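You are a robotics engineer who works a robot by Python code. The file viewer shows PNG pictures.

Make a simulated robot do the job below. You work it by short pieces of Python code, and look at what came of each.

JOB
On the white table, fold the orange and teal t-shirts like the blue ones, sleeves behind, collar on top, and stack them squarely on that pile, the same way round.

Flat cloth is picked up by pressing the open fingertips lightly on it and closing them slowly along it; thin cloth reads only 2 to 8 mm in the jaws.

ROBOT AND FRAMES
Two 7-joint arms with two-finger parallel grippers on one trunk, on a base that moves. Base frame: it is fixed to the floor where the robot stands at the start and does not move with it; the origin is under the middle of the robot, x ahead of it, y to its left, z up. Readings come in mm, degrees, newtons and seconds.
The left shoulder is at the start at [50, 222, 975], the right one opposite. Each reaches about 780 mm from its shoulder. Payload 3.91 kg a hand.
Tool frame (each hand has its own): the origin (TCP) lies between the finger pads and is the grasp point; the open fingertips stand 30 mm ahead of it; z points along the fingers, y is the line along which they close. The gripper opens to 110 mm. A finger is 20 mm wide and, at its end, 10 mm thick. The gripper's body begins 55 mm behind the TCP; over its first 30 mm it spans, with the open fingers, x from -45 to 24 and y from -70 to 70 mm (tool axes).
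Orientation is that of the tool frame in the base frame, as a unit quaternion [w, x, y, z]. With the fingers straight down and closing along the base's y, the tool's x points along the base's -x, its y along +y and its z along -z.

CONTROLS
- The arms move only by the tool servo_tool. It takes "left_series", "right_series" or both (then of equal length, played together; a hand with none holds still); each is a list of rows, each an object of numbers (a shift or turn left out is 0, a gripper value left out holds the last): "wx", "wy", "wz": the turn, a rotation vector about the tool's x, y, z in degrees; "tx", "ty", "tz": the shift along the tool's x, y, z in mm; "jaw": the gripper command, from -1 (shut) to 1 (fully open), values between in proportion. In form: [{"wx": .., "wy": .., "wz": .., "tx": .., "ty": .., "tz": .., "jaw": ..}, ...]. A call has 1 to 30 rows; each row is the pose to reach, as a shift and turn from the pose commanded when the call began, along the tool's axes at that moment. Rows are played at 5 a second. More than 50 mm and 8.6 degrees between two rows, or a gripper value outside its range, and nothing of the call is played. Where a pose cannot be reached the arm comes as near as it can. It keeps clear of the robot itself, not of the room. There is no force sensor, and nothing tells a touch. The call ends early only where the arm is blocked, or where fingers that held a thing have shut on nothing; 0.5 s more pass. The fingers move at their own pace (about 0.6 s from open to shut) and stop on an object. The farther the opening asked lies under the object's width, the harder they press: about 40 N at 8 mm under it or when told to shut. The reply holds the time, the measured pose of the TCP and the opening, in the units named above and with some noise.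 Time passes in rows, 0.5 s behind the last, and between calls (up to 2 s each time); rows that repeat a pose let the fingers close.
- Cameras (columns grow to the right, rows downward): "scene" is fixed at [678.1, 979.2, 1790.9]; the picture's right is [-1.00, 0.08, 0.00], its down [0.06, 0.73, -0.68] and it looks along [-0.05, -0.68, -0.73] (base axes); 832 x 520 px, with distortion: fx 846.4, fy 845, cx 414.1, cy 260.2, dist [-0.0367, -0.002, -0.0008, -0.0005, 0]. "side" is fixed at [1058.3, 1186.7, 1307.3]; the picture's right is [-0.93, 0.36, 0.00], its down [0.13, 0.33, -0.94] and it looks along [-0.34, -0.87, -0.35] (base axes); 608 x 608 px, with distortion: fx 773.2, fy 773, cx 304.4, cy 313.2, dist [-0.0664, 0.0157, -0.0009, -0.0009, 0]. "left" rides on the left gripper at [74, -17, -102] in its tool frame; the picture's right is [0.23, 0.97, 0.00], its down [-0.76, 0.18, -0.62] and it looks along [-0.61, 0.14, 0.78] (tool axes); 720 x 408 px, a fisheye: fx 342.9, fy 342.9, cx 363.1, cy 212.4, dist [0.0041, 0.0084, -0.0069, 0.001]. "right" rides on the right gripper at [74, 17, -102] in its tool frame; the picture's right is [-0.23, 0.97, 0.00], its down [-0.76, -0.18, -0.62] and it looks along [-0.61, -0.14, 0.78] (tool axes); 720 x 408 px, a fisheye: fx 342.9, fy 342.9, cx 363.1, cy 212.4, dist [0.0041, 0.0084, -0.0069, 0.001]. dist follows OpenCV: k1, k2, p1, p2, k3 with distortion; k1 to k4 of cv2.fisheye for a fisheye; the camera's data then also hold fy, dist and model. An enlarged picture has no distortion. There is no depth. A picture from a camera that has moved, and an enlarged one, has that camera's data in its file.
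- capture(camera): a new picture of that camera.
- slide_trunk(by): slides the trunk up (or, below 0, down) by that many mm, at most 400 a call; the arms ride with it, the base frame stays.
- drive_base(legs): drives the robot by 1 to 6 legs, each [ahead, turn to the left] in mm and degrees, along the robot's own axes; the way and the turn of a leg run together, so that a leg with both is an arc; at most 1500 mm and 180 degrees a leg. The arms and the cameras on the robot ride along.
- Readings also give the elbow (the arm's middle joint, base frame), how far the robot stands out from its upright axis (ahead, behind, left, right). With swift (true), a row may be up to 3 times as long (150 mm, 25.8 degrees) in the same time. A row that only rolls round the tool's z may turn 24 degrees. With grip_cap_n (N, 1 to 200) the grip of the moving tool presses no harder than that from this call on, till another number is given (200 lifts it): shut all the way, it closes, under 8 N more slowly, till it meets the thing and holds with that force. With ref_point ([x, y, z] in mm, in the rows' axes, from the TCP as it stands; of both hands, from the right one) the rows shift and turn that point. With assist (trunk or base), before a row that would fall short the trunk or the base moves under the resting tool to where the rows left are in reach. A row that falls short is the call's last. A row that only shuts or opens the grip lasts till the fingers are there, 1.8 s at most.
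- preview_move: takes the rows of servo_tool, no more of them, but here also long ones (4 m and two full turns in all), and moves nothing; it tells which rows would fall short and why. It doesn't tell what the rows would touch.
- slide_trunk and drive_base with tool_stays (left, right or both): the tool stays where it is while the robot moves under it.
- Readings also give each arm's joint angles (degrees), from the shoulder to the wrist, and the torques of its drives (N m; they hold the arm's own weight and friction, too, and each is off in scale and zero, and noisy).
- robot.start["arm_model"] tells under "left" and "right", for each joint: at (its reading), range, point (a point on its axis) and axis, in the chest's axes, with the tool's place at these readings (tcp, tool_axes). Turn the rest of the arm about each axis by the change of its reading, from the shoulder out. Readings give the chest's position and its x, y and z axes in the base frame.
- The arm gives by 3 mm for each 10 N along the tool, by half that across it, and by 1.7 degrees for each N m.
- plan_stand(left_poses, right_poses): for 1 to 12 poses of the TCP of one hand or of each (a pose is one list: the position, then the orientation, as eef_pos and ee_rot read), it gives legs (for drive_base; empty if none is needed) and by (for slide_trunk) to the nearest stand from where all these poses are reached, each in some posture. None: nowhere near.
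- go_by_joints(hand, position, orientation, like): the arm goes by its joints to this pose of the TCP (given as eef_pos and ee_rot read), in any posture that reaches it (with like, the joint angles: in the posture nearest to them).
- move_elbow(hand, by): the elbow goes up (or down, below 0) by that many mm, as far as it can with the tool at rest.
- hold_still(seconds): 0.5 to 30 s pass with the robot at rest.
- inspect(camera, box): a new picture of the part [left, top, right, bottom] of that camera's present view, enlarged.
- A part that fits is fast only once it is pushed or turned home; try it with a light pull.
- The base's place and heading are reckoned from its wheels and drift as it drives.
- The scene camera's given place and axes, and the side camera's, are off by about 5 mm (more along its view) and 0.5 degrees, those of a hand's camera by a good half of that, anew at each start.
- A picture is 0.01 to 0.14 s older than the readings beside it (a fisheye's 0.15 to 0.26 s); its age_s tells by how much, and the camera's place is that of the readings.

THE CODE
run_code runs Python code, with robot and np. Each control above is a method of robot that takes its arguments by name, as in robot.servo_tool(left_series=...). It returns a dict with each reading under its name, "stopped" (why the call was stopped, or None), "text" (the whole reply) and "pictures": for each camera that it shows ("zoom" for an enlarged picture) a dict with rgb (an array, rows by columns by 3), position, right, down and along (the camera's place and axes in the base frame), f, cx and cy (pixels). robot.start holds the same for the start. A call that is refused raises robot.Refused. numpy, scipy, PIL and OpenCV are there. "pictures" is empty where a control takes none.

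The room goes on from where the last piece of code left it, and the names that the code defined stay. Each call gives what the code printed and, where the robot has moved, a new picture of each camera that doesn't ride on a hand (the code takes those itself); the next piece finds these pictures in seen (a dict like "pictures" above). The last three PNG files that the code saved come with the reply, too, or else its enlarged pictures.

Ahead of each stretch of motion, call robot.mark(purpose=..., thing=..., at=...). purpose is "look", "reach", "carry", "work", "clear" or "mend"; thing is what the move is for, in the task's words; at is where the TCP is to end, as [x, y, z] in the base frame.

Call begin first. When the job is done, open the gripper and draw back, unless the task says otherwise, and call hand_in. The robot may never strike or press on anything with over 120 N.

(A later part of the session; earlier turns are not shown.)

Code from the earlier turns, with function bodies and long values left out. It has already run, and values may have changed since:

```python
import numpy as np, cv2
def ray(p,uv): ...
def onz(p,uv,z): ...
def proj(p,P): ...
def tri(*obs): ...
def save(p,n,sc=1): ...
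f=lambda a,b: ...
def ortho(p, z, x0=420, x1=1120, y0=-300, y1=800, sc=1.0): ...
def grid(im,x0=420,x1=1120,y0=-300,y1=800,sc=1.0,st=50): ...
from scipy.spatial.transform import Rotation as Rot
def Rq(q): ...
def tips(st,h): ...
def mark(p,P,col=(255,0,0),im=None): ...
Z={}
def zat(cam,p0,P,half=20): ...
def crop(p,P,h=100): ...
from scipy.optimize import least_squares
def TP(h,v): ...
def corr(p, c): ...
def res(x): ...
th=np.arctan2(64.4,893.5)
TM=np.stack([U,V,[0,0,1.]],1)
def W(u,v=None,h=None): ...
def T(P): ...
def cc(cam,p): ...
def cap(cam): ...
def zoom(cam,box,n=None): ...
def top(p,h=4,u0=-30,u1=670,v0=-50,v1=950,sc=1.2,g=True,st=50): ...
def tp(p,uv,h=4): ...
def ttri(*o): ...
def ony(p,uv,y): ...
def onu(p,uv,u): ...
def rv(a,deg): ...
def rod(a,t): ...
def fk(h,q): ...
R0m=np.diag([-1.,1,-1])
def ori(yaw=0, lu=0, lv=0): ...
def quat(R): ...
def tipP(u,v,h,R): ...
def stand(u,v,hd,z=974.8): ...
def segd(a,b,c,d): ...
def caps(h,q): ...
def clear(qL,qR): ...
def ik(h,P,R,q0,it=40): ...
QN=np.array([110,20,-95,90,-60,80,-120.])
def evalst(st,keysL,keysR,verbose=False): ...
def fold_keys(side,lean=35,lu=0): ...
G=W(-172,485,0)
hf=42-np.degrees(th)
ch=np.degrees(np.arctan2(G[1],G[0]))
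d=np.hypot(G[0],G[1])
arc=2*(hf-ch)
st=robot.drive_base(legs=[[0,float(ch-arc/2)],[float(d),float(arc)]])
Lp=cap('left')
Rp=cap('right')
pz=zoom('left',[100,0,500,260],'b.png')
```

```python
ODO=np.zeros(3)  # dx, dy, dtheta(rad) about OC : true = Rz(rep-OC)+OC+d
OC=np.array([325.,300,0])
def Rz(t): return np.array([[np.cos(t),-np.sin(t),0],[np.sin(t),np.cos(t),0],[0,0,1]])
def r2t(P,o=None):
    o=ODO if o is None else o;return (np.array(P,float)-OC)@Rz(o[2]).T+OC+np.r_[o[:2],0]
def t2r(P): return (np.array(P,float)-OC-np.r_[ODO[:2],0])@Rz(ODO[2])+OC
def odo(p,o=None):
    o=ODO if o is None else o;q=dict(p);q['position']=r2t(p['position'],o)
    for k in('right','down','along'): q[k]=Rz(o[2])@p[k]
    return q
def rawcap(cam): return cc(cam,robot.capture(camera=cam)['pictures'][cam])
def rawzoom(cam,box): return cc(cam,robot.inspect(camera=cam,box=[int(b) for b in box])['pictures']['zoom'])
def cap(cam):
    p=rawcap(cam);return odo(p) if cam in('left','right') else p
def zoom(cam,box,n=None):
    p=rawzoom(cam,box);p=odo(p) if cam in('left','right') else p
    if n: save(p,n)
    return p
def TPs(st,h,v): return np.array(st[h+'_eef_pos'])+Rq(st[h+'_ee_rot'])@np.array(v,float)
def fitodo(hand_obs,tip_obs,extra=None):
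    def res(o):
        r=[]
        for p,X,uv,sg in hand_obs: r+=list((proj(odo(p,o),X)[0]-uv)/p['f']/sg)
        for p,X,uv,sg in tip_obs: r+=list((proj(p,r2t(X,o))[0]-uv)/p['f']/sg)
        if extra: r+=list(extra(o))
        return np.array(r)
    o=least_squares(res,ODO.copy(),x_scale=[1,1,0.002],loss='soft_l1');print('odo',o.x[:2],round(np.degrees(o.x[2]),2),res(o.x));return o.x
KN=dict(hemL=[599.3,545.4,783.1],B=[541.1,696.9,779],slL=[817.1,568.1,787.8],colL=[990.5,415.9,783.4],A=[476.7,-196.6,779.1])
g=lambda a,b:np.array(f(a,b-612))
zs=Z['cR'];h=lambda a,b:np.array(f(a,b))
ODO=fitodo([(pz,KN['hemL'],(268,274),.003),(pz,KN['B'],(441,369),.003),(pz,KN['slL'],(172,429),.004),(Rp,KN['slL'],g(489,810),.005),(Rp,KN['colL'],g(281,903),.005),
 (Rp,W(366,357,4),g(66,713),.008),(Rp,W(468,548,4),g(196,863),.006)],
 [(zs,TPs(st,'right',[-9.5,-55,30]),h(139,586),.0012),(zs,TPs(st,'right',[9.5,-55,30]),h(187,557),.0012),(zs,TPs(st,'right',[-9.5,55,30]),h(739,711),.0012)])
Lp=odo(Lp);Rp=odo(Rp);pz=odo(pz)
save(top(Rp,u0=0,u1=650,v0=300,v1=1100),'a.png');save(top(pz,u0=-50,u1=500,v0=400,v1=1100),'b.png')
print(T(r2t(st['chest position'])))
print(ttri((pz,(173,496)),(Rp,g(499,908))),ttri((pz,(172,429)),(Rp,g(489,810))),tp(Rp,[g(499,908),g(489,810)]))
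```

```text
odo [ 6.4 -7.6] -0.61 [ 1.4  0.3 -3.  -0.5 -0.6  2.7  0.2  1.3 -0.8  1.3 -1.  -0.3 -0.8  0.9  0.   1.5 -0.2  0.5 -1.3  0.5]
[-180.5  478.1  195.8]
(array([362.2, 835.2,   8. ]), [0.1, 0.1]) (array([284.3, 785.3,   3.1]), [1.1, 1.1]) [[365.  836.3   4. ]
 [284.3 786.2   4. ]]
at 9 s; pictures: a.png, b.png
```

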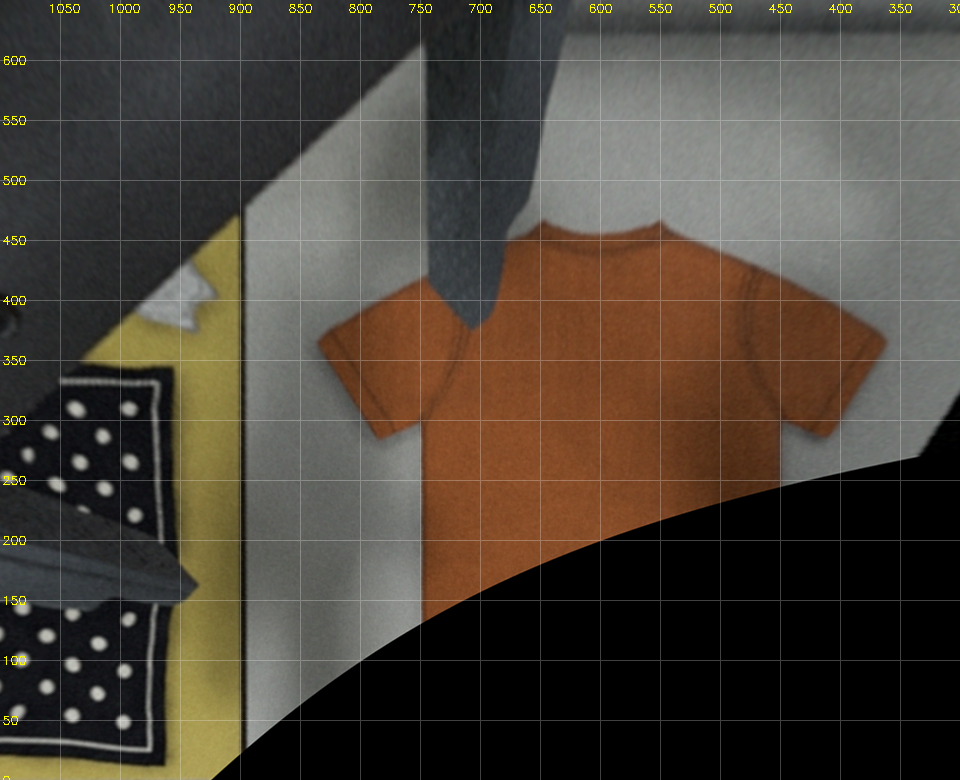

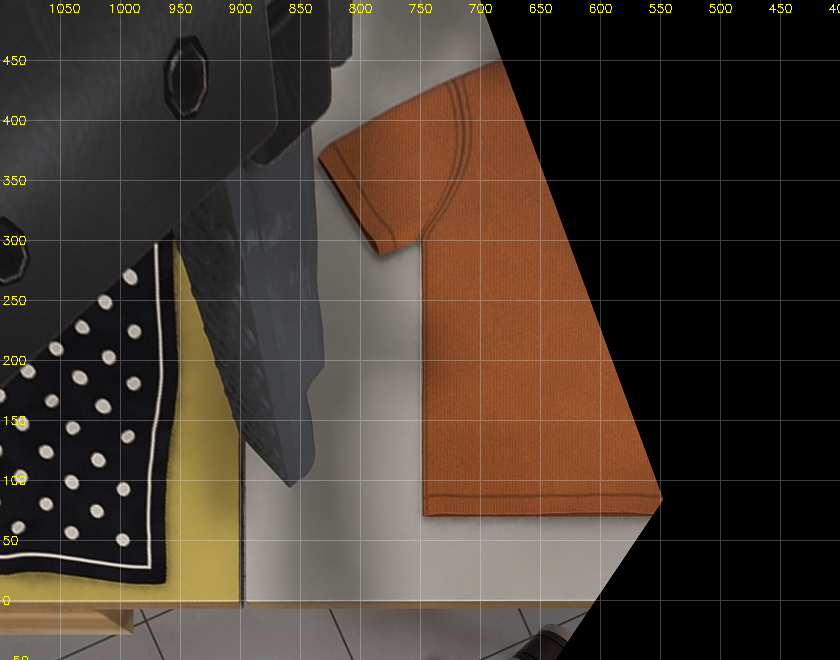

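```python
CMD={};JAW={'left':1.0,'right':1.0};ST=st
def sync(st,hs=('left','right')):
    for h in hs: CMD[h]=(np.array(st[h+'_eef_pos'],float),Rq(st[h+'_ee_rot']))
sync(st)
def jw(w): return float(np.clip(w/55.-1,-1,1))
def pose(u,v,h,yaw=0,lu=0,lv=0):
    R=ori(yaw,lu,lv);return t2r(tipP(u,v,h,R)),Rz(ODO[2]).T@R
def tipT(P,R): return T(r2t(P+30*R[:,2]))
def key_of(P,R):
    Rt=TM.T@Rz(ODO[2])@R;z=-Rt[:,2];ang=np.arccos(np.clip(z[2],-1,1));n=np.hypot(z[0],z[1])
    lu,lv=(np.degrees(ang)*z[:2]/n) if n>1e-9 else (0,0)
    L=Rot.from_rotvec(np.radians([-lv,lu,0])).as_matrix();Y=L.T@Rt@R0m.T
    return np.r_[tipT(P,R),np.degrees(np.arctan2(Y[1,0],Y[0,0])),lu,lv]
YAW={'left':43.,'right':43.}
def cur(h):
    k=key_of(*CMD[h]);k[3]+=360*np.round((YAW[h]-k[3])/360);return np.r_[k,(JAW[h]+1)*55]
def rows_of(h,ks):
    P0,Rc=CMD[h];out=[]
    for k in ks:
        P,R=pose(*k[:6]);t=Rc.T@(P-P0);w=np.degrees(Rot.from_matrix(Rc.T@R).as_rotvec())
        out.append(dict(tx=float(t[0]),ty=float(t[1]),tz=float(t[2]),wx=float(w[0]),wy=float(w[1]),wz=float(w[2]),jaw=jw(k[6])))
    return out
def report(st):
    for h in('left','right'):
        P=np.array(st[h+'_eef_pos']);R=Rq(st[h+'_ee_rot'])
        print(h,'tip',key_of(P,R),'w',st[h+'_gripper_width'],'err',((P-CMD[h][0])@TM).round(1),'q',np.round(st[h+'_joint angles']).astype(int).tolist(),'tq',st[h+'_joint torques'])
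    print('t',st['time_s'],'chest',T(r2t(st['chest position'])),'stopped',st['stopped'])
def play(L=None,R=None,quiet=False,**kw):
    global ST
    n=len(L) if L is not None else len(R)
    for i in range(0,n,30):
        a={}
        if L is not None: a['left_series']=rows_of('left',L[i:i+30])
        if R is not None: a['right_series']=rows_of('right',R[i:i+30])
        ST=robot.servo_tool(**a,**kw)
        for h,K in(('left',L),('right',R)):
            if K is not None:
                k=K[min(i+30,n)-1];CMD[h]=pose(*k[:6]);JAW[h]=jw(k[6]);YAW[h]=k[3]
        extra=ST['text'].split('chest axes')[1].split('\n')[1:]
        if any(e.strip() for e in extra): print(extra)
        if ST['stopped']:
            report(ST);print('STOPPED',ST['stopped']);sync(ST);return False
    if not quiet: report(ST)
    return True
def prev(L=None,R=None):
    a={}
    if L is not None: a['left_series']=rows_of('left',L)
    if R is not None: a['right_series']=rows_of('right',R)
    r=robot.preview_move(**a);print(r['text']);return r
from scipy.interpolate import PchipInterpolator
def path(keys,ns):
    # keys: start first; ns: rows between keys; smooth, no overshoot
    t=np.r_[0,np.cumsum(ns)];K=np.array(keys,float)
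    if len(keys)==2:
        a=np.arange(1,t[-1]+1)/t[-1];a=0.5*a+0.5*(3*a*a-2*a**3);return K[0]+a[:,None]*(K[1]-K[0])
    return PchipInterpolator(t,K,axis=0)(np.arange(1,t[-1]+1))
def steps(h,K):
    ps=[CMD[h]]+[pose(*k[:6]) for k in K]
    return max(np.linalg.norm(a[0]-b[0]) for a,b in zip(ps,ps[1:])).round(1),max(np.degrees(Rot.from_matrix(a[1].T@b[1]).magnitude()) for a,b in zip(ps,ps[1:])).round(1)
def chest(P,R,st=None):
    st=ST if st is None else st;A=np.array(st['chest axes']).T;return A.T@(P-np.array(st['chest position'])),A.T@R
print(cur('left'),cur('right'))
far,near=fold_keys('L',32,-5);print(evalst((-180.5,478.1,42.9),near,far,True))
qa=np.array(ST['left_joint angles'])
qb,e1,e2=ik('left',*chest(*pose(86,745,110,0,0,4)),QN);print(qb,e1,e2)
A=np.array(ST['chest axes']).T
for a in np.linspace(0,1,9):
    p,R,pts,_=fk('left',qa+a*(qb-qa));print(T(A@p+ST['chest position']),(A@R[:,2]).round(2).tolist(),T(A@pts[3]+ST['chest position']))
```

```text
[-99.2 873.4 306.   43.    0.    0.  110. ] [177.9 775.4 240.   43.    0.    0.  110. ]
[ 103.2   19.8 -100.1  104.3  -76.1   79.1 -140.7] [  97.4    1.6 -107.7   33.5  -77.3   89.2 -106.7] 0 0 97 184
[ 102.4   17.7  -98.8  105.2  -76.8   79.5 -137.5] [  98.8    8.7 -106.3   45.9  -79.    88.4 -101.5] 0 0 98 177
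[ 114.5    1.6  -99.8  105.1  -76.4   88.2 -123.2] [111.8  45.6 -99.9  92.4 -79.4  80.2 -90.8] 0 0 91 115
[ 117.4  -17.6 -105.   100.1  -78.5   93.7 -111.8] [ 98.8  80.5 -98.7 118.8 -88.7  56.8 -99. ] 0 0 97 66
(0, 91, 66, 33)
[ 113.3   19.6  -92.    98.4  -64.2   90.2 -144. ] 0.003441934844647856 0.0016809589012685073
[-110.7  881.4  335.8] [0.0, 0.0, -1.0] [-380.8  851.1  428.4]
[-188.6  947.9  330.8] [0.22, -0.07, -0.97] [-463.3  854.7  378.7]
[-233.9  990.4  286.5] [0.41, -0.18, -0.89] [-508.4  868.9  304.9]
[-222.1 1009.1  227.5] [0.52, -0.33, -0.78] [-508.1  896.   229. ]
[-158.2  998.6  183.4] [0.53, -0.49, -0.69] [-464.9  931.1  173.6]
[-71.1 953.9 166.4] [0.42, -0.6, -0.68] [-391.5  963.   155.2]
[  6.1 881.5 165.4] [0.25, -0.6, -0.76] [-306.3  978.4  178.3]
[ 54.5 804.9 159.3] [0.09, -0.42, -0.9] [-227.7  966.2  235.3]
[ 76.1 757.  139.9] [-0.0, -0.07, -1.0] [-169.2  921.3  308.8]
at 9 s; pictures: none, as the robot has not moved
```

```python
def mk(purpose,thing,k):
    robot.mark(purpose=purpose,thing=thing,at=[float(x) for x in pose(*k[:6])[0]])
kR=np.array([338,812,45,0,-5,4,48.])
K=path([cur('right'),kR],[9]);print(steps('right',K))
r=prev(R=K)
mk('reach','orange t-shirt',kR)
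play(R=K)
kL=np.array([86,741,100,0,0,4,110.])
P,R=pose(*kL[:6]);mk('reach','orange t-shirt',kL)
ST=robot.go_by_joints(hand='left',position=[float(x) for x in P],orientation=quat(R),like=[float(x) for x in qb])
CMD['left']=(P,R);YAW['left']=0;print(ST['text']);report(ST)
Lp=cap('left');Rp=cap('right');save(np.vstack([Lp['rgb'],Rp['rgb']]),'a.png',1.5)
```

```text
(np.float64(35.2), np.float64(6.0))
every row is in reach
left tip [-99.2 873.4 306.   43.    0.    0. ] w 110.1 err [0. 0. 0.] q [-12, 141, 48, 93, -36, 106, -140] tq [5.57, 2.84, 2.93, -4.26, 0.04, -0.03, 0.01]
right tip [337.8 812.   44.6   0.1  -4.9   4.1] w 48.0 err [-0.2  0.1 -0.4] q [106, -1, -124, 32, -59, 89, -110] tq [12.42, 0.29, 1.94, -5.47, -0.05, -0.05, -0.05]
t 11.4 chest [-180.5  478.1  196.3] stopped None
Traceback (most recent call last):
  File "code19", line 11, in <module>
    ST=robot.go_by_joints(hand='left',position=[float(x) for x in P],orientation=quat(R),like=[float(x) for x in qb])
Refused: it found no way there; nothing moved
at 11 s; pictures: scene, side
```

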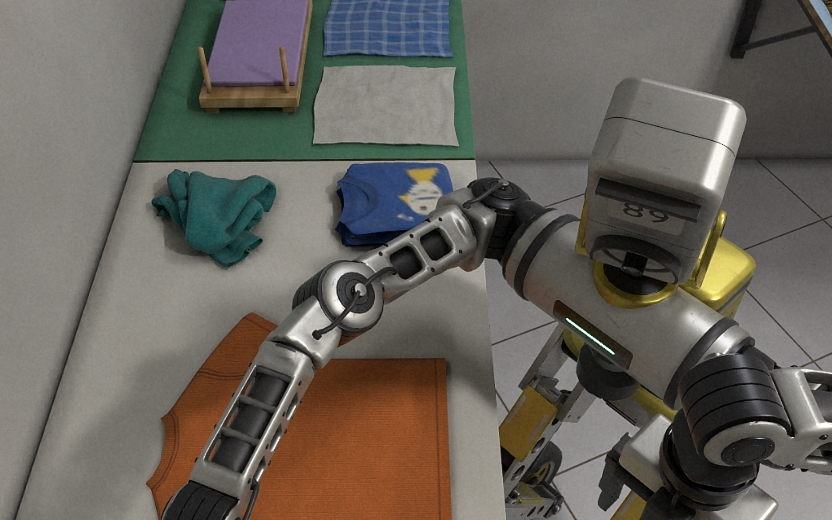

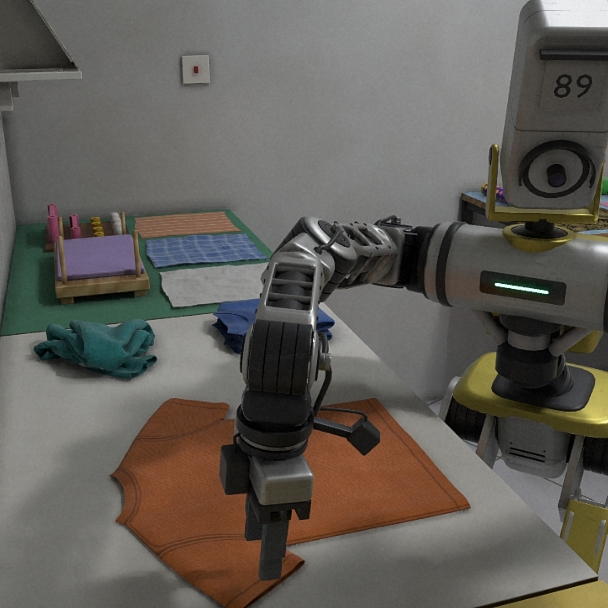

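```python
qa=np.array(ST['left_joint angles'])
def dev(h,qa,qb):
    ps=np.array([fk(h,qa+a*(qb-qa))[0] for a in np.linspace(0,1,21)]);a,b=ps[0],ps[-1]
    t=np.clip((ps-a)@(b-a)/((b-a)@(b-a)),0,1);d=np.linalg.norm(ps-a-t[:,None]*(b-a),axis=1).max()
    return round(d),round(min(a[2],b[2])-ps[:,2].min())
for k in [(86,741,100,0,0,4),(60,770,110,0,0,4),(40,800,110,10,0,4),(20,840,110,15,0,4),(60,770,160,10,0,4),(86,741,100,15,0,4)]:
    for q0 in ([60,30,-60,100,-70,60,-140],[90,30,-90,100,-70,80,-140],[130,20,-100,100,-50,100,-140],[150,10,-100,100,-30,105,-140]):
        qb,e1,e2=ik('left',*chest(*pose(*k)),q0,14)
        print(k,qb.round(0),round(e1),dev('left',qa,qb))
r=prev(L=[np.array([86,741,100,0,0,4,110.])])
```

```text
(86, 741, 100, 0, 0, 4) [  99.   18.  -78.   99.  -75.  101. -139.] 0 (221, 0)
(86, 741, 100, 0, 0, 4) [ 108.   19.  -87.   99.  -69.   93. -141.] 0 (210, 0)
(86, 741, 100, 0, 0, 4) [ 118.   19.  -99.   99.  -61.   85. -145.] 0 (198, 0)
(86, 741, 100, 0, 0, 4) [ 124.   18. -106.   99.  -55.   79. -149.] 0 (190, 0)
(60, 770, 110, 0, 0, 4) [ 100.   25.  -76.  103.  -74.  103. -141.] 0 (215, 0)
(60, 770, 110, 0, 0, 4) [ 109.   26.  -86.  103.  -68.   95. -144.] 0 (205, 0)
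(60, 770, 110, 0, 0, 4) [ 119.   26.  -98.  103.  -61.   87. -148.] 0 (195, 0)
(60, 770, 110, 0, 0, 4) [ 125.   25. -106.  103.  -56.   82. -151.] 0 (189, 0)
(40, 800, 110, 10, 0, 4) [  99.   31.  -76.  105.  -73.  104. -135.] 0 (215, 0)
(40, 800, 110, 10, 0, 4) [ 110.   33.  -88.  105.  -67.   96. -138.] 0 (206, 0)
(40, 800, 110, 10, 0, 4) [ 120.   32. -101.  105.  -60.   87. -142.] 0 (197, 0)
(40, 800, 110, 10, 0, 4) [ 127.   30. -109.  105.  -55.   82. -146.] 0 (191, 0)
(20, 840, 110, 15, 0, 4) [  98.   38.  -75.  105.  -74.  106. -137.] 0 (217, 2)
(20, 840, 110, 15, 0, 4) [ 110.   39.  -89.  105.  -68.   97. -140.] 0 (210, 0)
(20, 840, 110, 15, 0, 4) [ 121.   38. -103.  105.  -61.   89. -144.] 0 (203, 0)
(20, 840, 110, 15, 0, 4) [ 128.   37. -112.  105.  -57.   84. -147.] 0 (198, 0)
(60, 770, 160, 10, 0, 4) [ 106.   24.  -74.   98.  -68.  107. -132.] 0 (204, 11)
(60, 770, 160, 10, 0, 4) [ 115.   25.  -85.   98.  -62.   99. -136.] 0 (196, 0)
(60, 770, 160, 10, 0, 4) [ 125.   25.  -98.   98.  -54.   91. -141.] 0 (188, 0)
(60, 770, 160, 10, 0, 4) [ 131.   24. -105.   98.  -49.   87. -144.] 0 (183, 0)
(86, 741, 100, 15, 0, 4) [ 100.   18.  -79.   99.  -74.  100. -124.] 0 (220, 0)
(86, 741, 100, 15, 0, 4) [ 109.   19.  -89.   99.  -68.   92. -127.] 0 (208, 0)
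(86, 741, 100, 15, 0, 4) [ 120.   18. -102.   99.  -59.   82. -132.] 0 (195, 0)
(86, 741, 100, 15, 0, 4) [ 128.   16. -110.   99.  -52.   76. -136.] 0 (185, 0)
left hand would fall short: row 1 (row 1: joint 2 at its end (1 is at the shoulder); short by 115.0 mm and 16.0 degrees; another posture of the arm reaches the last pose; with assist the robot looks for a place from which the rows are in reach)
at 11 s; pictures: scene, side
```

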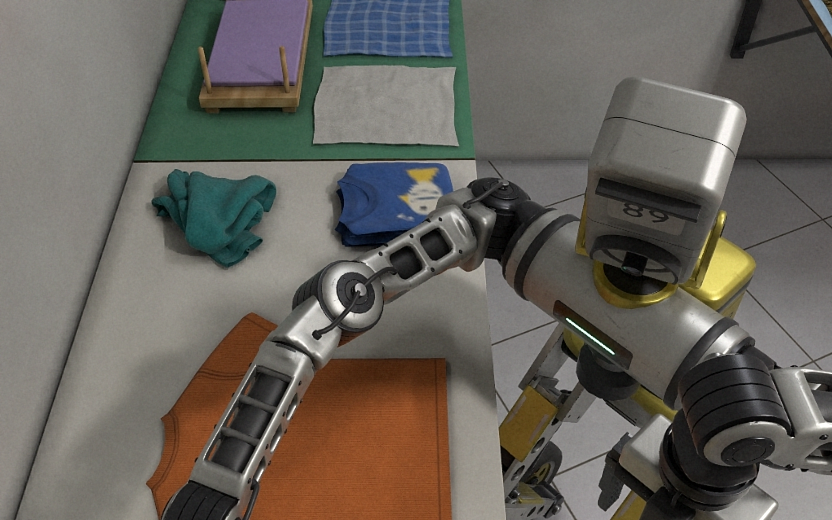

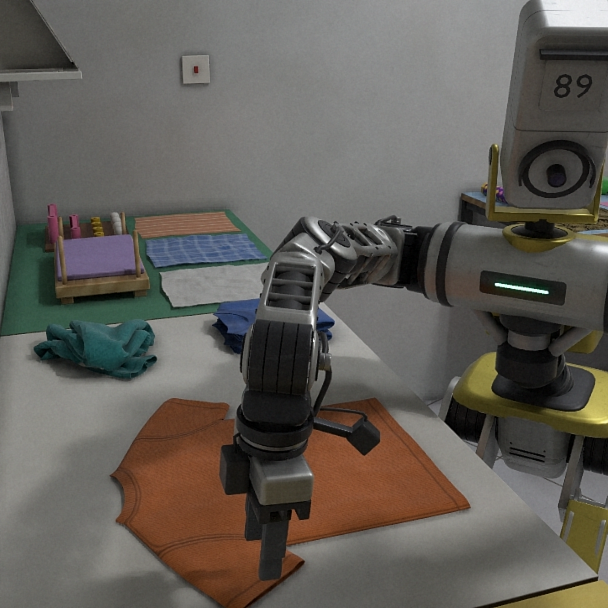

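```python
kL=np.array([86,741,100,0,0,4,110.]);P,R=pose(*kL[:6])
qb,e1,e2=ik('left',*chest(P,R),[145,10,-125,100,-40,70,-150],9);print(qb,e1,dev('left',qa,qb))
mk('reach','orange t-shirt',kL)
ST=robot.go_by_joints(hand='left',position=[float(x) for x in P],orientation=quat(R),like=[float(x) for x in qb])
CMD['left']=(P,R);YAW['left']=0;print(ST['text']);report(ST)
Lp=cap('left');Rp=cap('right');save(np.vstack([Lp['rgb'],Rp['rgb']]),'a.png',1.5)
```

```text
[ 136.4   12.3 -120.8   99.5  -41.5   68.9 -158.1] 2.0897688798772756e-13 (174, 0)
Traceback (most recent call last):
  File "code21", line 5, in <module>
    ST=robot.go_by_joints(hand='left',position=[float(x) for x in P],orientation=quat(R),like=[float(x) for x in qb])
Refused: it found no way there; nothing moved
at 11 s; pictures: scene, side
```

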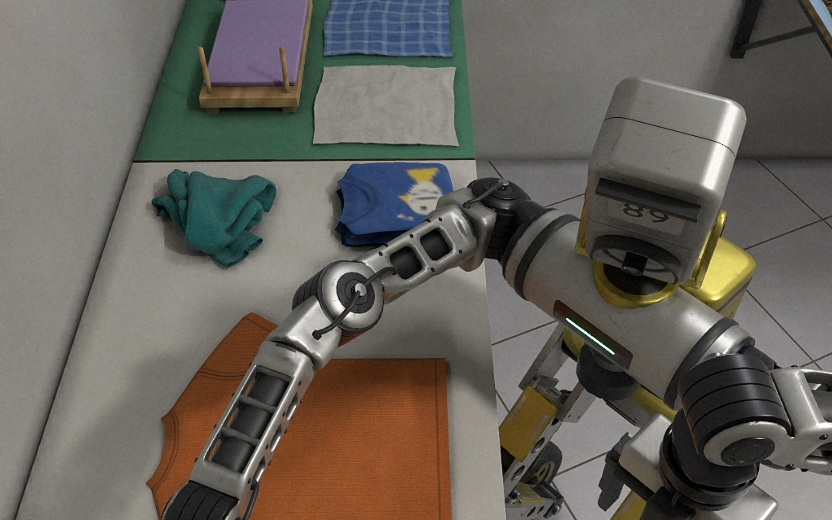

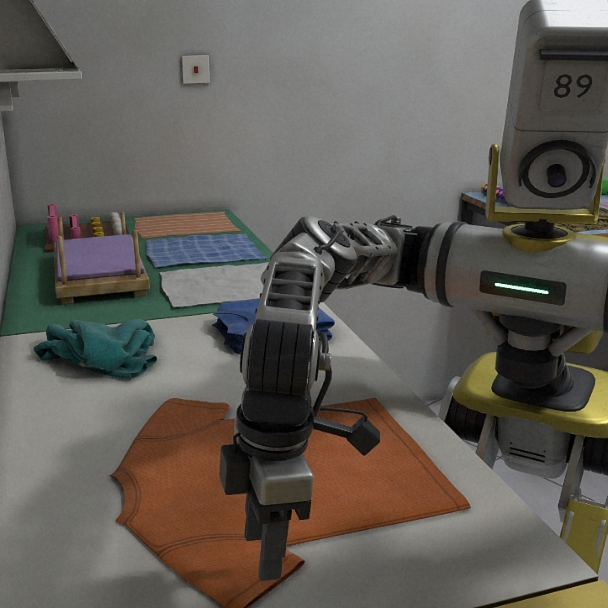

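```python
out=[]
for u in(-60,0,60,100):
  for v in(700,760,820,880,940):
    for h_ in(100,180,260):
        k=(u,v,h_,20,0,0);ds=[]
        for q0 in ([90,30,-90,100,-70,80,-140],[130,20,-100,100,-50,100,-140]):
            qb,e1,e2=ik('left',*chest(*pose(*k)),q0,14);ds.append(dev('left',qa,qb))
        if e1<1: out.append((ds[0][0],k[:3],ds,qb.round(0).tolist()))
for o in sorted(out)[:25]: print(o)
```

```text
(149, (-60, 700, 180), [(149, 0), (143, 0)], [139.0, 33.0, -92.0, 124.0, -42.0, 89.0, -114.0])
(156, (-60, 700, 260), [(156, 10), (153, 1)], [145.0, 31.0, -88.0, 110.0, -35.0, 100.0, -118.0])
(159, (-60, 700, 100), [(159, 0), (148, 0)], [133.0, 32.0, -99.0, 134.0, -53.0, 77.0, -109.0])
(163, (-60, 760, 180), [(163, 0), (160, 0)], [137.0, 41.0, -96.0, 121.0, -47.0, 94.0, -124.0])
(163, (0, 700, 180), [(163, 0), (155, 0)], [136.0, 24.0, -95.0, 112.0, -46.0, 88.0, -117.0])
(168, (-60, 760, 260), [(168, 24), (167, 18)], [143.0, 38.0, -93.0, 108.0, -40.0, 104.0, -127.0])
(168, (0, 700, 260), [(168, 22), (163, 12)], [142.0, 22.0, -91.0, 99.0, -39.0, 99.0, -122.0])
(172, (-60, 760, 100), [(172, 0), (166, 0)], [130.0, 42.0, -102.0, 131.0, -58.0, 83.0, -119.0])
(175, (0, 700, 100), [(175, 0), (160, 0)], [129.0, 24.0, -101.0, 121.0, -56.0, 78.0, -112.0])
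(175, (0, 760, 180), [(175, 0), (169, 0)], [134.0, 31.0, -98.0, 110.0, -50.0, 92.0, -126.0])
(180, (0, 760, 260), [(180, 35), (176, 28)], [140.0, 28.0, -95.0, 97.0, -44.0, 103.0, -131.0])
(181, (60, 700, 180), [(181, 0), (171, 0)], [132.0, 15.0, -97.0, 99.0, -49.0, 89.0, -122.0])
(182, (-60, 820, 180), [(182, 1), (179, 0)], [135.0, 47.0, -100.0, 116.0, -52.0, 98.0, -134.0])
(184, (-60, 820, 100), [(184, 0), (180, 0)], [128.0, 50.0, -105.0, 126.0, -62.0, 88.0, -131.0])
(184, (-60, 820, 260), [(184, 37), (183, 35)], [142.0, 42.0, -97.0, 103.0, -46.0, 108.0, -137.0])
(186, (60, 700, 260), [(186, 37), (178, 25)], [139.0, 13.0, -94.0, 86.0, -43.0, 100.0, -127.0])
(188, (0, 760, 100), [(188, 0), (176, 0)], [127.0, 32.0, -103.0, 119.0, -59.0, 82.0, -122.0])
(192, (0, 820, 180), [(192, 8), (186, 0)], [132.0, 37.0, -101.0, 105.0, -54.0, 96.0, -136.0])
(192, (60, 700, 100), [(192, 0), (176, 0)], [126.0, 15.0, -102.0, 108.0, -57.0, 79.0, -117.0])
(192, (60, 760, 180), [(192, 5), (183, 0)], [130.0, 21.0, -99.0, 97.0, -52.0, 92.0, -130.0])
(194, (-60, 880, 100), [(194, 0), (191, 0)], [126.0, 55.0, -107.0, 118.0, -66.0, 92.0, -142.0])
(194, (0, 820, 260), [(194, 48), (191, 44)], [138.0, 32.0, -98.0, 92.0, -48.0, 106.0, -140.0])
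(194, (100, 700, 180), [(194, 1), (184, 0)], [130.0, 9.0, -98.0, 89.0, -50.0, 90.0, -126.0])
(196, (60, 760, 260), [(196, 50), (190, 41)], [137.0, 18.0, -97.0, 84.0, -46.0, 102.0, -135.0])
(198, (-60, 880, 180), [(198, 14), (196, 10)], [133.0, 51.0, -102.0, 109.0, -58.0, 102.0, -145.0])
at 11 s; pictures: none, as the robot has not moved
```

```python
for k in [(50,730,140,10,0,0),(10,725,160,15,0,0),(-30,715,170,20,0,0),(-60,700,180,20,0,0)]:
    P,R=pose(*k);qb,e1,e2=ik('left',*chest(P,R),[130,20,-100,100,-50,100,-140],14)
    mk('reach','orange t-shirt',k)
    try:
        ST=robot.go_by_joints(hand='left',position=[float(x) for x in P],orientation=quat(R),like=[float(x) for x in qb])
        CMD['left']=(P,R);YAW['left']=k[3];print(k,ST['text']);report(ST);break
    except robot.Refused as e: print(k,dev('left',qa,qb),e)
Lp=cap('left');Rp=cap('right');save(np.vstack([Lp['rgb'],Rp['rgb']]),'a.png',1.5)
```

```text
(50, 730, 140, 10, 0, 0) (176, 0) it found no way there; nothing moved
(10, 725, 160, 15, 0, 0) (163, 0) it found no way there; nothing moved
(-30, 715, 170, 20, 0, 0) (152, 0) it found no way there; nothing moved
(-60, 700, 180, 20, 0, 0) (143, 0) it found no way there; nothing moved
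at 11 s; pictures: scene, side, a.png
```

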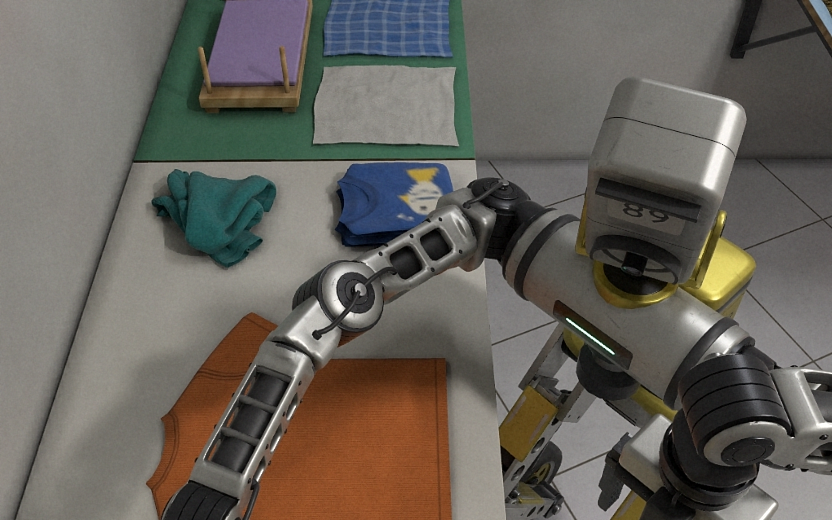

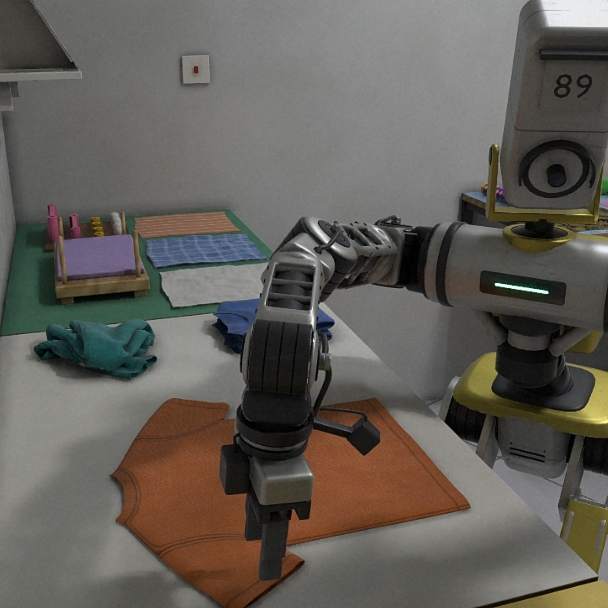

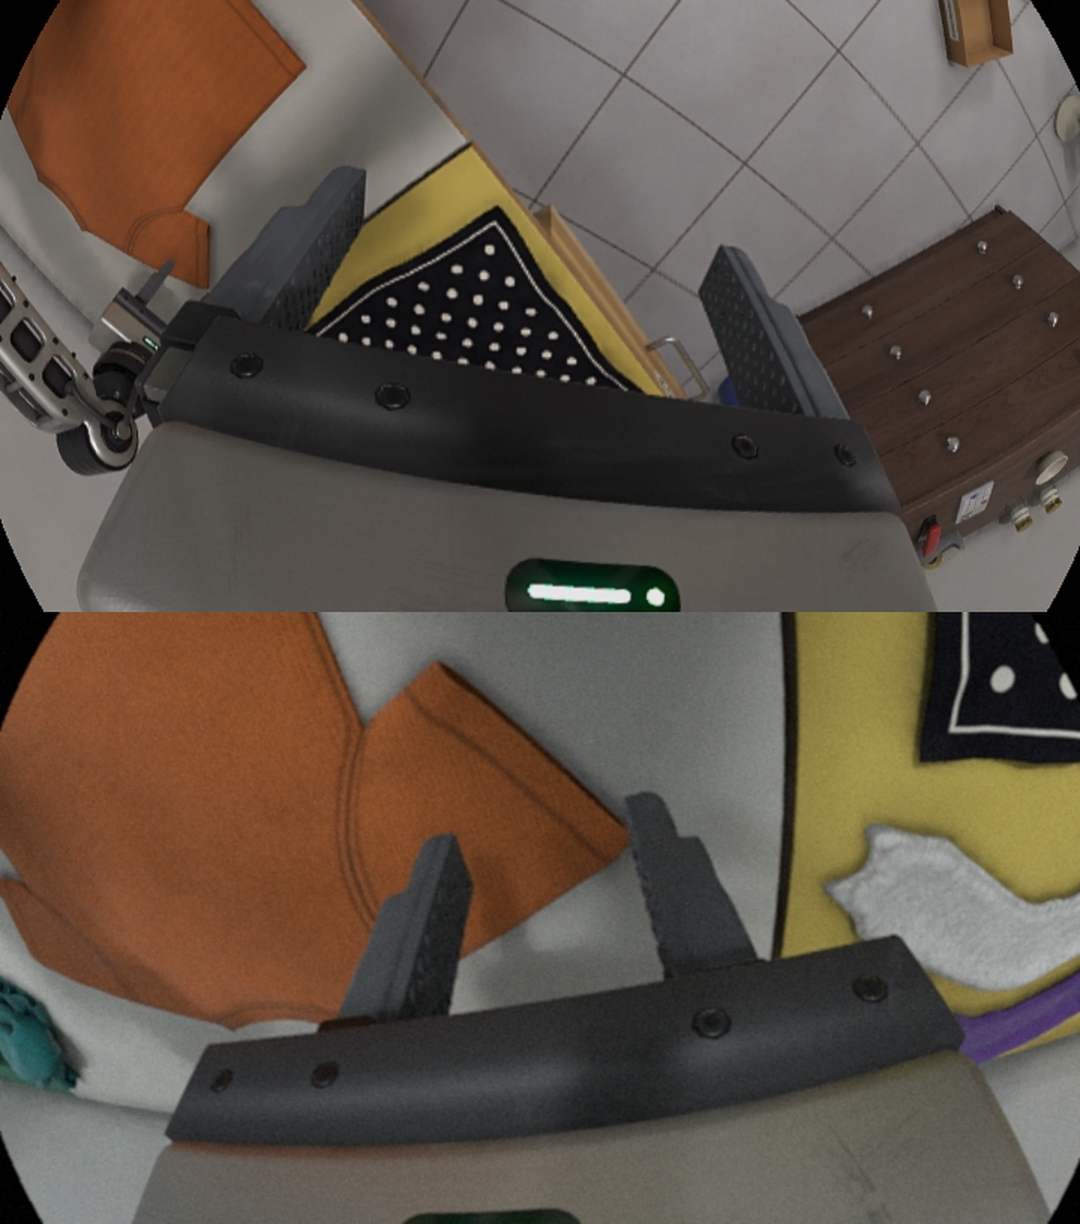

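```python
for k in [(86,741,100,0,0,4),(50,730,140,10,0,0)]:
    P,R=pose(*k)
    mk('reach','orange t-shirt',k)
    try:
        ST=robot.go_by_joints(hand='left',position=[float(x) for x in P],orientation=quat(R))
        CMD['left']=(P,R);YAW['left']=k[3];print(k,ST['text']);report(ST);break
    except robot.Refused as e: print(k,e)
```

```text
(86, 741, 100, 0, 0, 4) it found no way there; nothing moved
(50, 730, 140, 10, 0, 0) it found no way there; nothing moved
at 11 s; pictures: scene, side
```

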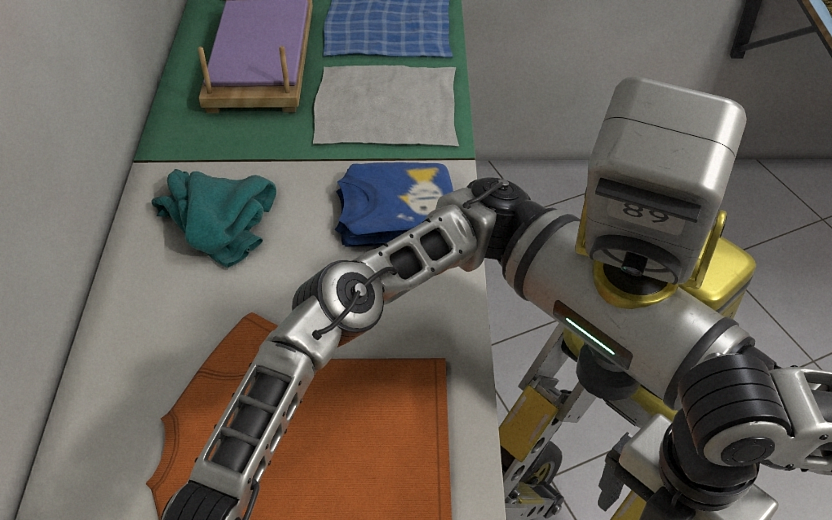

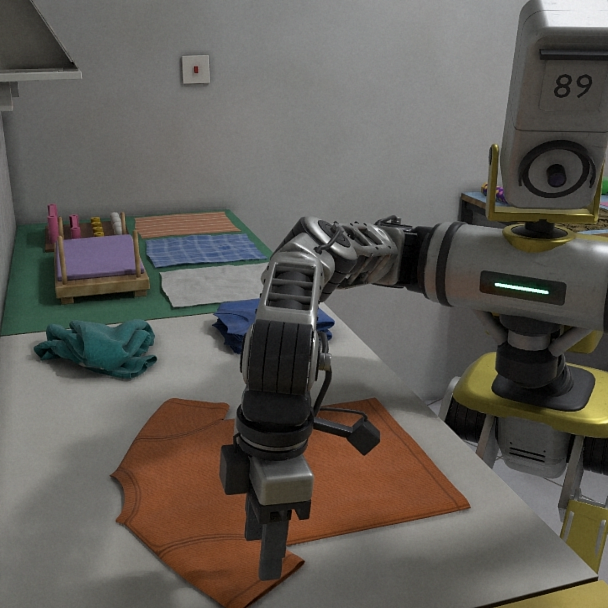

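```python
A=np.array(ST['chest axes']).T
def chest2key(p,yaw=43):
    t=T(r2t(A@np.array(p,float)+ST['chest position']));return np.array([t[0],t[1],t[2]-30,yaw,0,0,110.])
goal=np.array([86,741,100,0,0,4,110.])
for via in [(300,360,-100),(300,360,-190),(330,480,-100),(330,480,-190),(260,320,-100),(260,320,-190),(330,520,-250),(300,400,-280),(400,500,-100)]:
    k=chest2key(via);mid=np.array([-40,860,70,20,0,0,110.])
    r=robot.preview_move(left_series=rows_of('left',[k,mid,goal]))
    print(via,k[:3],r['text'][:170])
print(r.keys())
```

```text
(300, 360, -100) [-206.3  946.    66.3] left hand would fall short: row 3 (row 3: joint 1, 2 at its end (1 is at the shoulder); short by 77.0 mm and 9.0 degrees; another posture of the arm reaches the last pose
(300, 360, -190) [-206.3  946.   -23.7] left hand would fall short: row 3 (row 3: joint 1, 2 at its end (1 is at the shoulder); short by 77.0 mm and 9.0 degrees; another posture of the arm reaches the last pose
(330, 480, -100) [-266.2 1054.2   66.3] every row is in reach
(330, 480, -190) [-266.2 1054.2  -23.7] every row is in reach
(260, 320, -100) [-208.3  889.4   66.3] left hand would fall short: row 3 (row 3: joint 1, 2 at its end (1 is at the shoulder); short by 77.0 mm and 9.0 degrees; another posture of the arm reaches the last pose
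(260, 320, -190) [-208.3  889.4  -23.7] every row is in reach
(330, 520, -250) [-293.4 1083.5  -83.7] left hand would fall short: row 1, 3 (row 1: joint 7 at its end (1 is at the shoulder); short by 32.0 mm and 0.0 degrees; another posture of the arm reaches the last pose
(300, 400, -280) [-233.6  975.2 -113.7] every row is in reach
(400, 500, -100) [-228.6 1116.6   66.3] left hand would fall short: row 1, 3 (row 1: joint 7 at its end (1 is at the shoulder); short by 9.0 mm and 0.0 degrees; another posture of the arm reaches the last pose;
dict_keys(['stopped', 'text', 'left hand would fall short', 'pictures'])
at 11 s; pictures: scene, side
```

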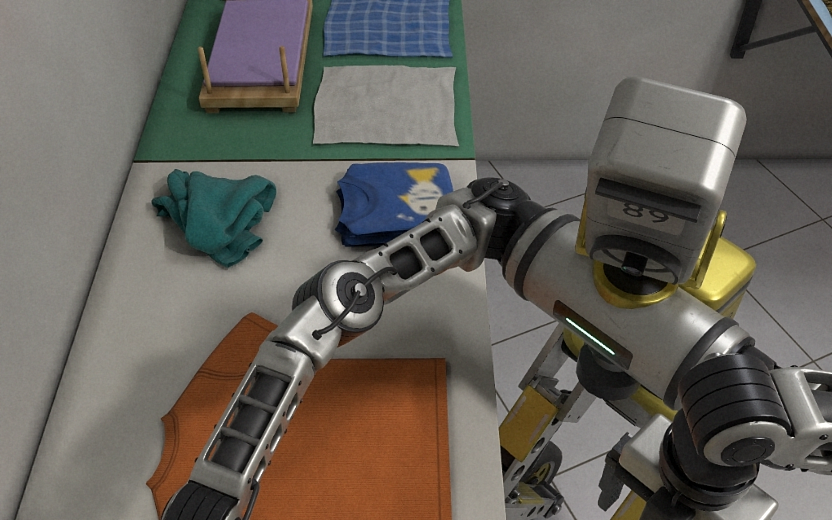

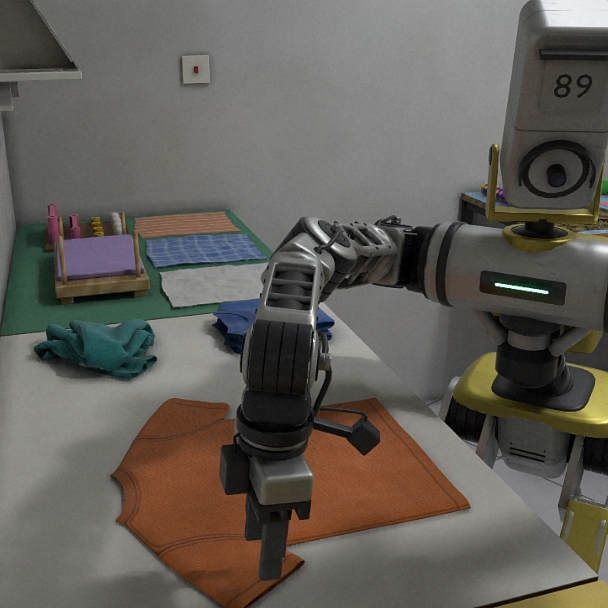

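```python
via=chest2key((265,335,-200));via[6]=90
mid=np.array([-60,850,60,22,0,0,60.]);goal=np.array([86,741,45,0,0,4,40.])
K=path([cur('left'),via,mid,goal],[11,7,7]);print(steps('left',K))
r=prev(L=list(K)+[np.array([86,650,14,0,0,-32,0.])])
if 'every row' in r['text']:
    mk('reach','orange t-shirt',goal);play(L=K)
    Lp=cap('left');Rp=cap('right');save(np.vstack([Lp['rgb'],Rp['rgb']]),'a.png',1.5)
```

```text
(np.float64(62.8), np.float64(4.0))
left hand would fall short: row 23, 24, 25, 26 (row 23: joint 1, 2 at its end (1 is at the shoulder); short by 22.0 mm and 3.0 degrees; another posture of the arm reaches the last pose; with assist the robot looks for a place from which the rows are in reach)
at 11 s; pictures: scene, side
```

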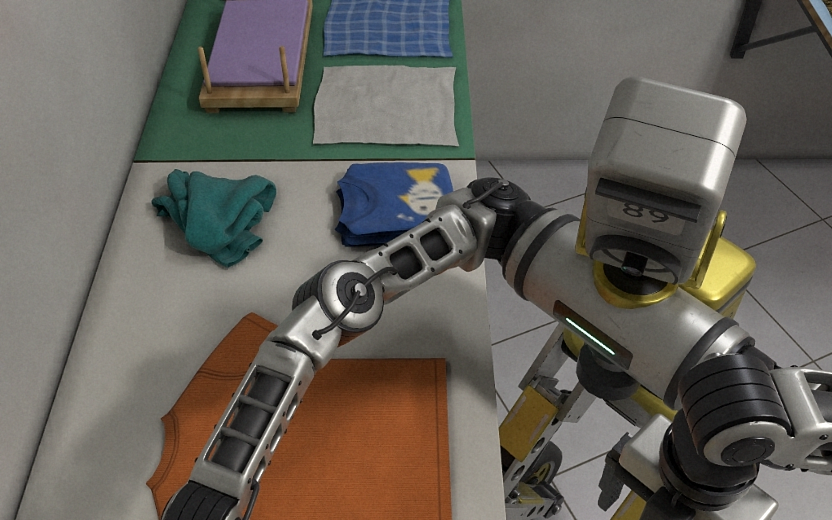

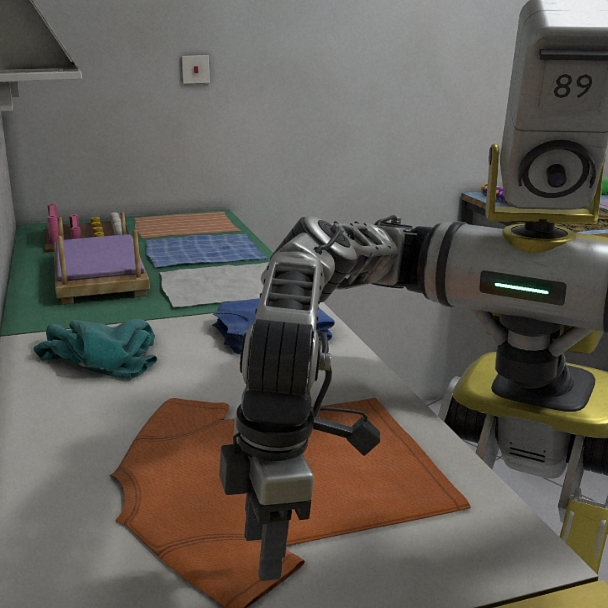

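```python
def upath(keys,v=42,w=7.5,smooth=True):
    # uniform-speed rows through keys (start first)
    K=np.array(keys,float)
    def dist(a,b):
        pa,pb=pose(*a[:6]),pose(*b[:6])
        return max(np.linalg.norm(pa[0]-pb[0])/v,np.degrees(Rot.from_matrix(pa[1].T@pb[1]).magnitude())/w,abs(a[3]-b[3])/w,1e-3)
    t=np.r_[0,np.cumsum([dist(a,b) for a,b in zip(K,K[1:])])]
    tt=np.linspace(0,t[-1],120)
    D=PchipInterpolator(t,K,axis=0)(tt) if smooth and len(K)>2 else np.stack([np.interp(tt,t,K[:,i]) for i in range(7)],1)
    sarc=np.r_[0,np.cumsum([dist(a,b) for a,b in zip(D,D[1:])])]
    n=int(np.ceil(sarc[-1]+0.9));wgt=np.ones(n)
    if n>2: wgt[0]=0.6;wgt[-1]=0.5
    ss=np.cumsum(wgt)/wgt.sum()*sarc[-1]
    return np.stack([np.interp(ss,sarc,D[:,i]) for i in range(7)],1)
mid=np.array([-50,830,45,20,0,0,60.]);okk=[]
for x in(230,260,300):
  for y in(280,320,380,450):
    for z in(-150,-190,-240):
        via=chest2key((x,y,z));via[6]=90
        K=upath([cur('left'),via,mid,goal],v=46)
        if len(K)>29: continue
        r=robot.preview_move(left_series=rows_of('left',list(K)+[np.array([86,650,14,0,0,-32,0.])]))
        print((x,y,z),len(K),'OK' if 'every' in r['text'] else r['text'][28:90])
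```

```text
(230, 280, -150) 15 row 7, 8, 13, 14, 15, 16 (row 7: joint 4 at its end (1 is at t
(230, 280, -190) 16 row 7, 8, 9, 14, 15, 16, 17 (row 7: joint 4 at its end (1 is a
(230, 280, -240) 18 row 7, 8, 9, 10, 11, 16, 17, 18, 19 (row 7: joint 4 at its end
(230, 320, -150) 16 row 8, 14, 15, 16, 17 (row 8: joint 4, 6 at its end (1 is at t
(230, 320, -190) 17 row 8, 9, 15, 16, 17, 18 (row 8: joint 4 at its end (1 is at t
(230, 320, -240) 19 row 8, 9, 10, 11, 17, 18, 19, 20 (row 8: joint 4 at its end (1
(230, 380, -150) 18 OK
(230, 380, -190) 19 row 17, 18, 19, 20 (row 17: joint 1, 2 at its end (1 is at the
(230, 380, -240) 20 row 18, 19, 20, 21 (row 18: joint 1, 2 at its end (1 is at the
(230, 450, -150) 20 OK
(230, 450, -190) 21 OK
(230, 450, -240) 22 OK
(260, 280, -150) 15 row 13, 14, 15, 16 (row 13: joint 1, 2 at its end (1 is at the
(260, 280, -190) 16 row 14, 15, 16, 17 (row 14: joint 1, 2 at its end (1 is at the
(260, 280, -240) 17 row 15, 16, 17, 18 (row 15: joint 1, 2 at its end (1 is at the
(260, 320, -150) 15 row 13, 14, 15, 16 (row 13: joint 1, 2 at its end (1 is at the
(260, 320, -190) 17 row 15, 16, 17, 18 (row 15: joint 1, 2 at its end (1 is at the
(260, 320, -240) 18 OK
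(260, 380, -150) 17 row 15, 16, 17, 18 (row 15: joint 1, 2 at its end (1 is at the
(260, 380, -190) 18 row 16, 17, 18, 19 (row 16: joint 1, 2 at its end (1 is at the
(260, 380, -240) 20 row 18, 19, 20, 21 (row 18: joint 1, 2 at its end (1 is at the
(260, 450, -150) 19 OK
(260, 450, -190) 20 OK
(260, 450, -240) 21 row 19, 20, 21, 22 (row 19: joint 1, 2 at its end (1 is at the
(300, 280, -150) 14 row 12, 13, 14, 15 (row 12: joint 1, 2 at its end (1 is at the
(300, 280, -190) 15 row 13, 14, 15, 16 (row 13: joint 1, 2 at its end (1 is at the
(300, 280, -240) 17 row 15, 16, 17, 18 (row 15: joint 1, 2 at its end (1 is at the
(300, 320, -150) 15 row 13, 14, 15, 16 (row 13: joint 1, 2 at its end (1 is at the
(300, 320, -190) 16 row 14, 15, 16, 17 (row 14: joint 1, 2 at its end (1 is at the
(300, 320, -240) 18 row 16, 17, 18, 19 (row 16: joint 1, 2 at its end (1 is at the
(300, 380, -150) 17 row 15, 16, 17, 18 (row 15: joint 1, 2 at its end (1 is at the
(300, 380, -190) 18 row 16, 17, 18, 19 (row 16: joint 1, 2 at its end (1 is at the
(300, 380, -240) 19 OK
(300, 450, -150) 19 row 17, 18, 19, 20 (row 17: joint 1, 2 at its end (1 is at the
(300, 450, -190) 20 row 18, 19, 20, 21 (row 18: joint 1, 2 at its end (1 is at the
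(300, 450, -240) 21 row 19, 20, 21, 22 (row 19: joint 1, 2 at its end (1 is at the
at 11 s; pictures: scene, side
```

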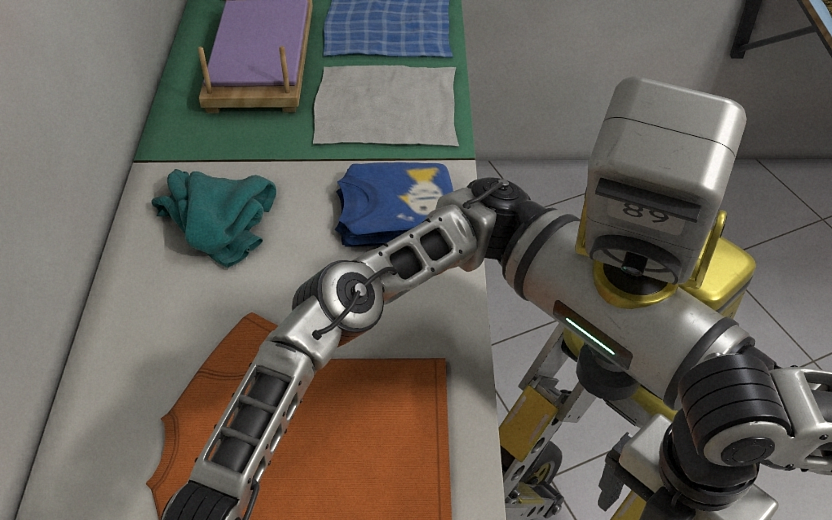

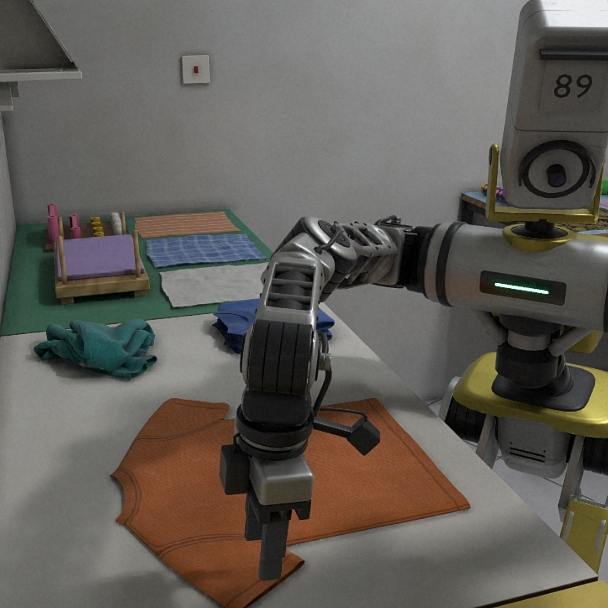

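```python
via=chest2key((238,450,-168));via[6]=90
K=upath([cur('left'),via,mid,goal],v=46);print(len(K),steps('left',K),via)
r=prev(L=list(K)+[np.array([86,650,14,0,0,-32,0.])])
if 'every row' in r['text']:
    mk('reach','orange t-shirt',goal);play(L=K)
    Lp=cap('left');Rp=cap('right');save(np.vstack([Lp['rgb'],Rp['rgb']]),'a.png',1.5)
```

```text
20 (np.float64(44.7), np.float64(6.2)) [-313.   969.5   -1.7   43.     0.     0.    90. ]
every row is in reach
left tip [ 86.6 740.3  44.7  -0.   -0.    4.1] w 39.7 err [ 0.6 -0.6 -0.3] q [90, 19, -78, 103, -84, 99, -138] tq [11.12, -0.28, 5.69, -0.13, -0.03, -0.19, 0.02]
right tip [337.8 812.1  45.    0.2  -5.1   4. ] w 48.0 err [-0.2  0.1 -0. ] q [106, -1, -124, 32, -59, 89, -110] tq [11.81, 0.03, 2.3, -5.51, -0.01, 0.08, -0.04]
t 16.5 chest [-180.6  478.   196.4] stopped None
at 16 s; pictures: scene, side, a.png
```

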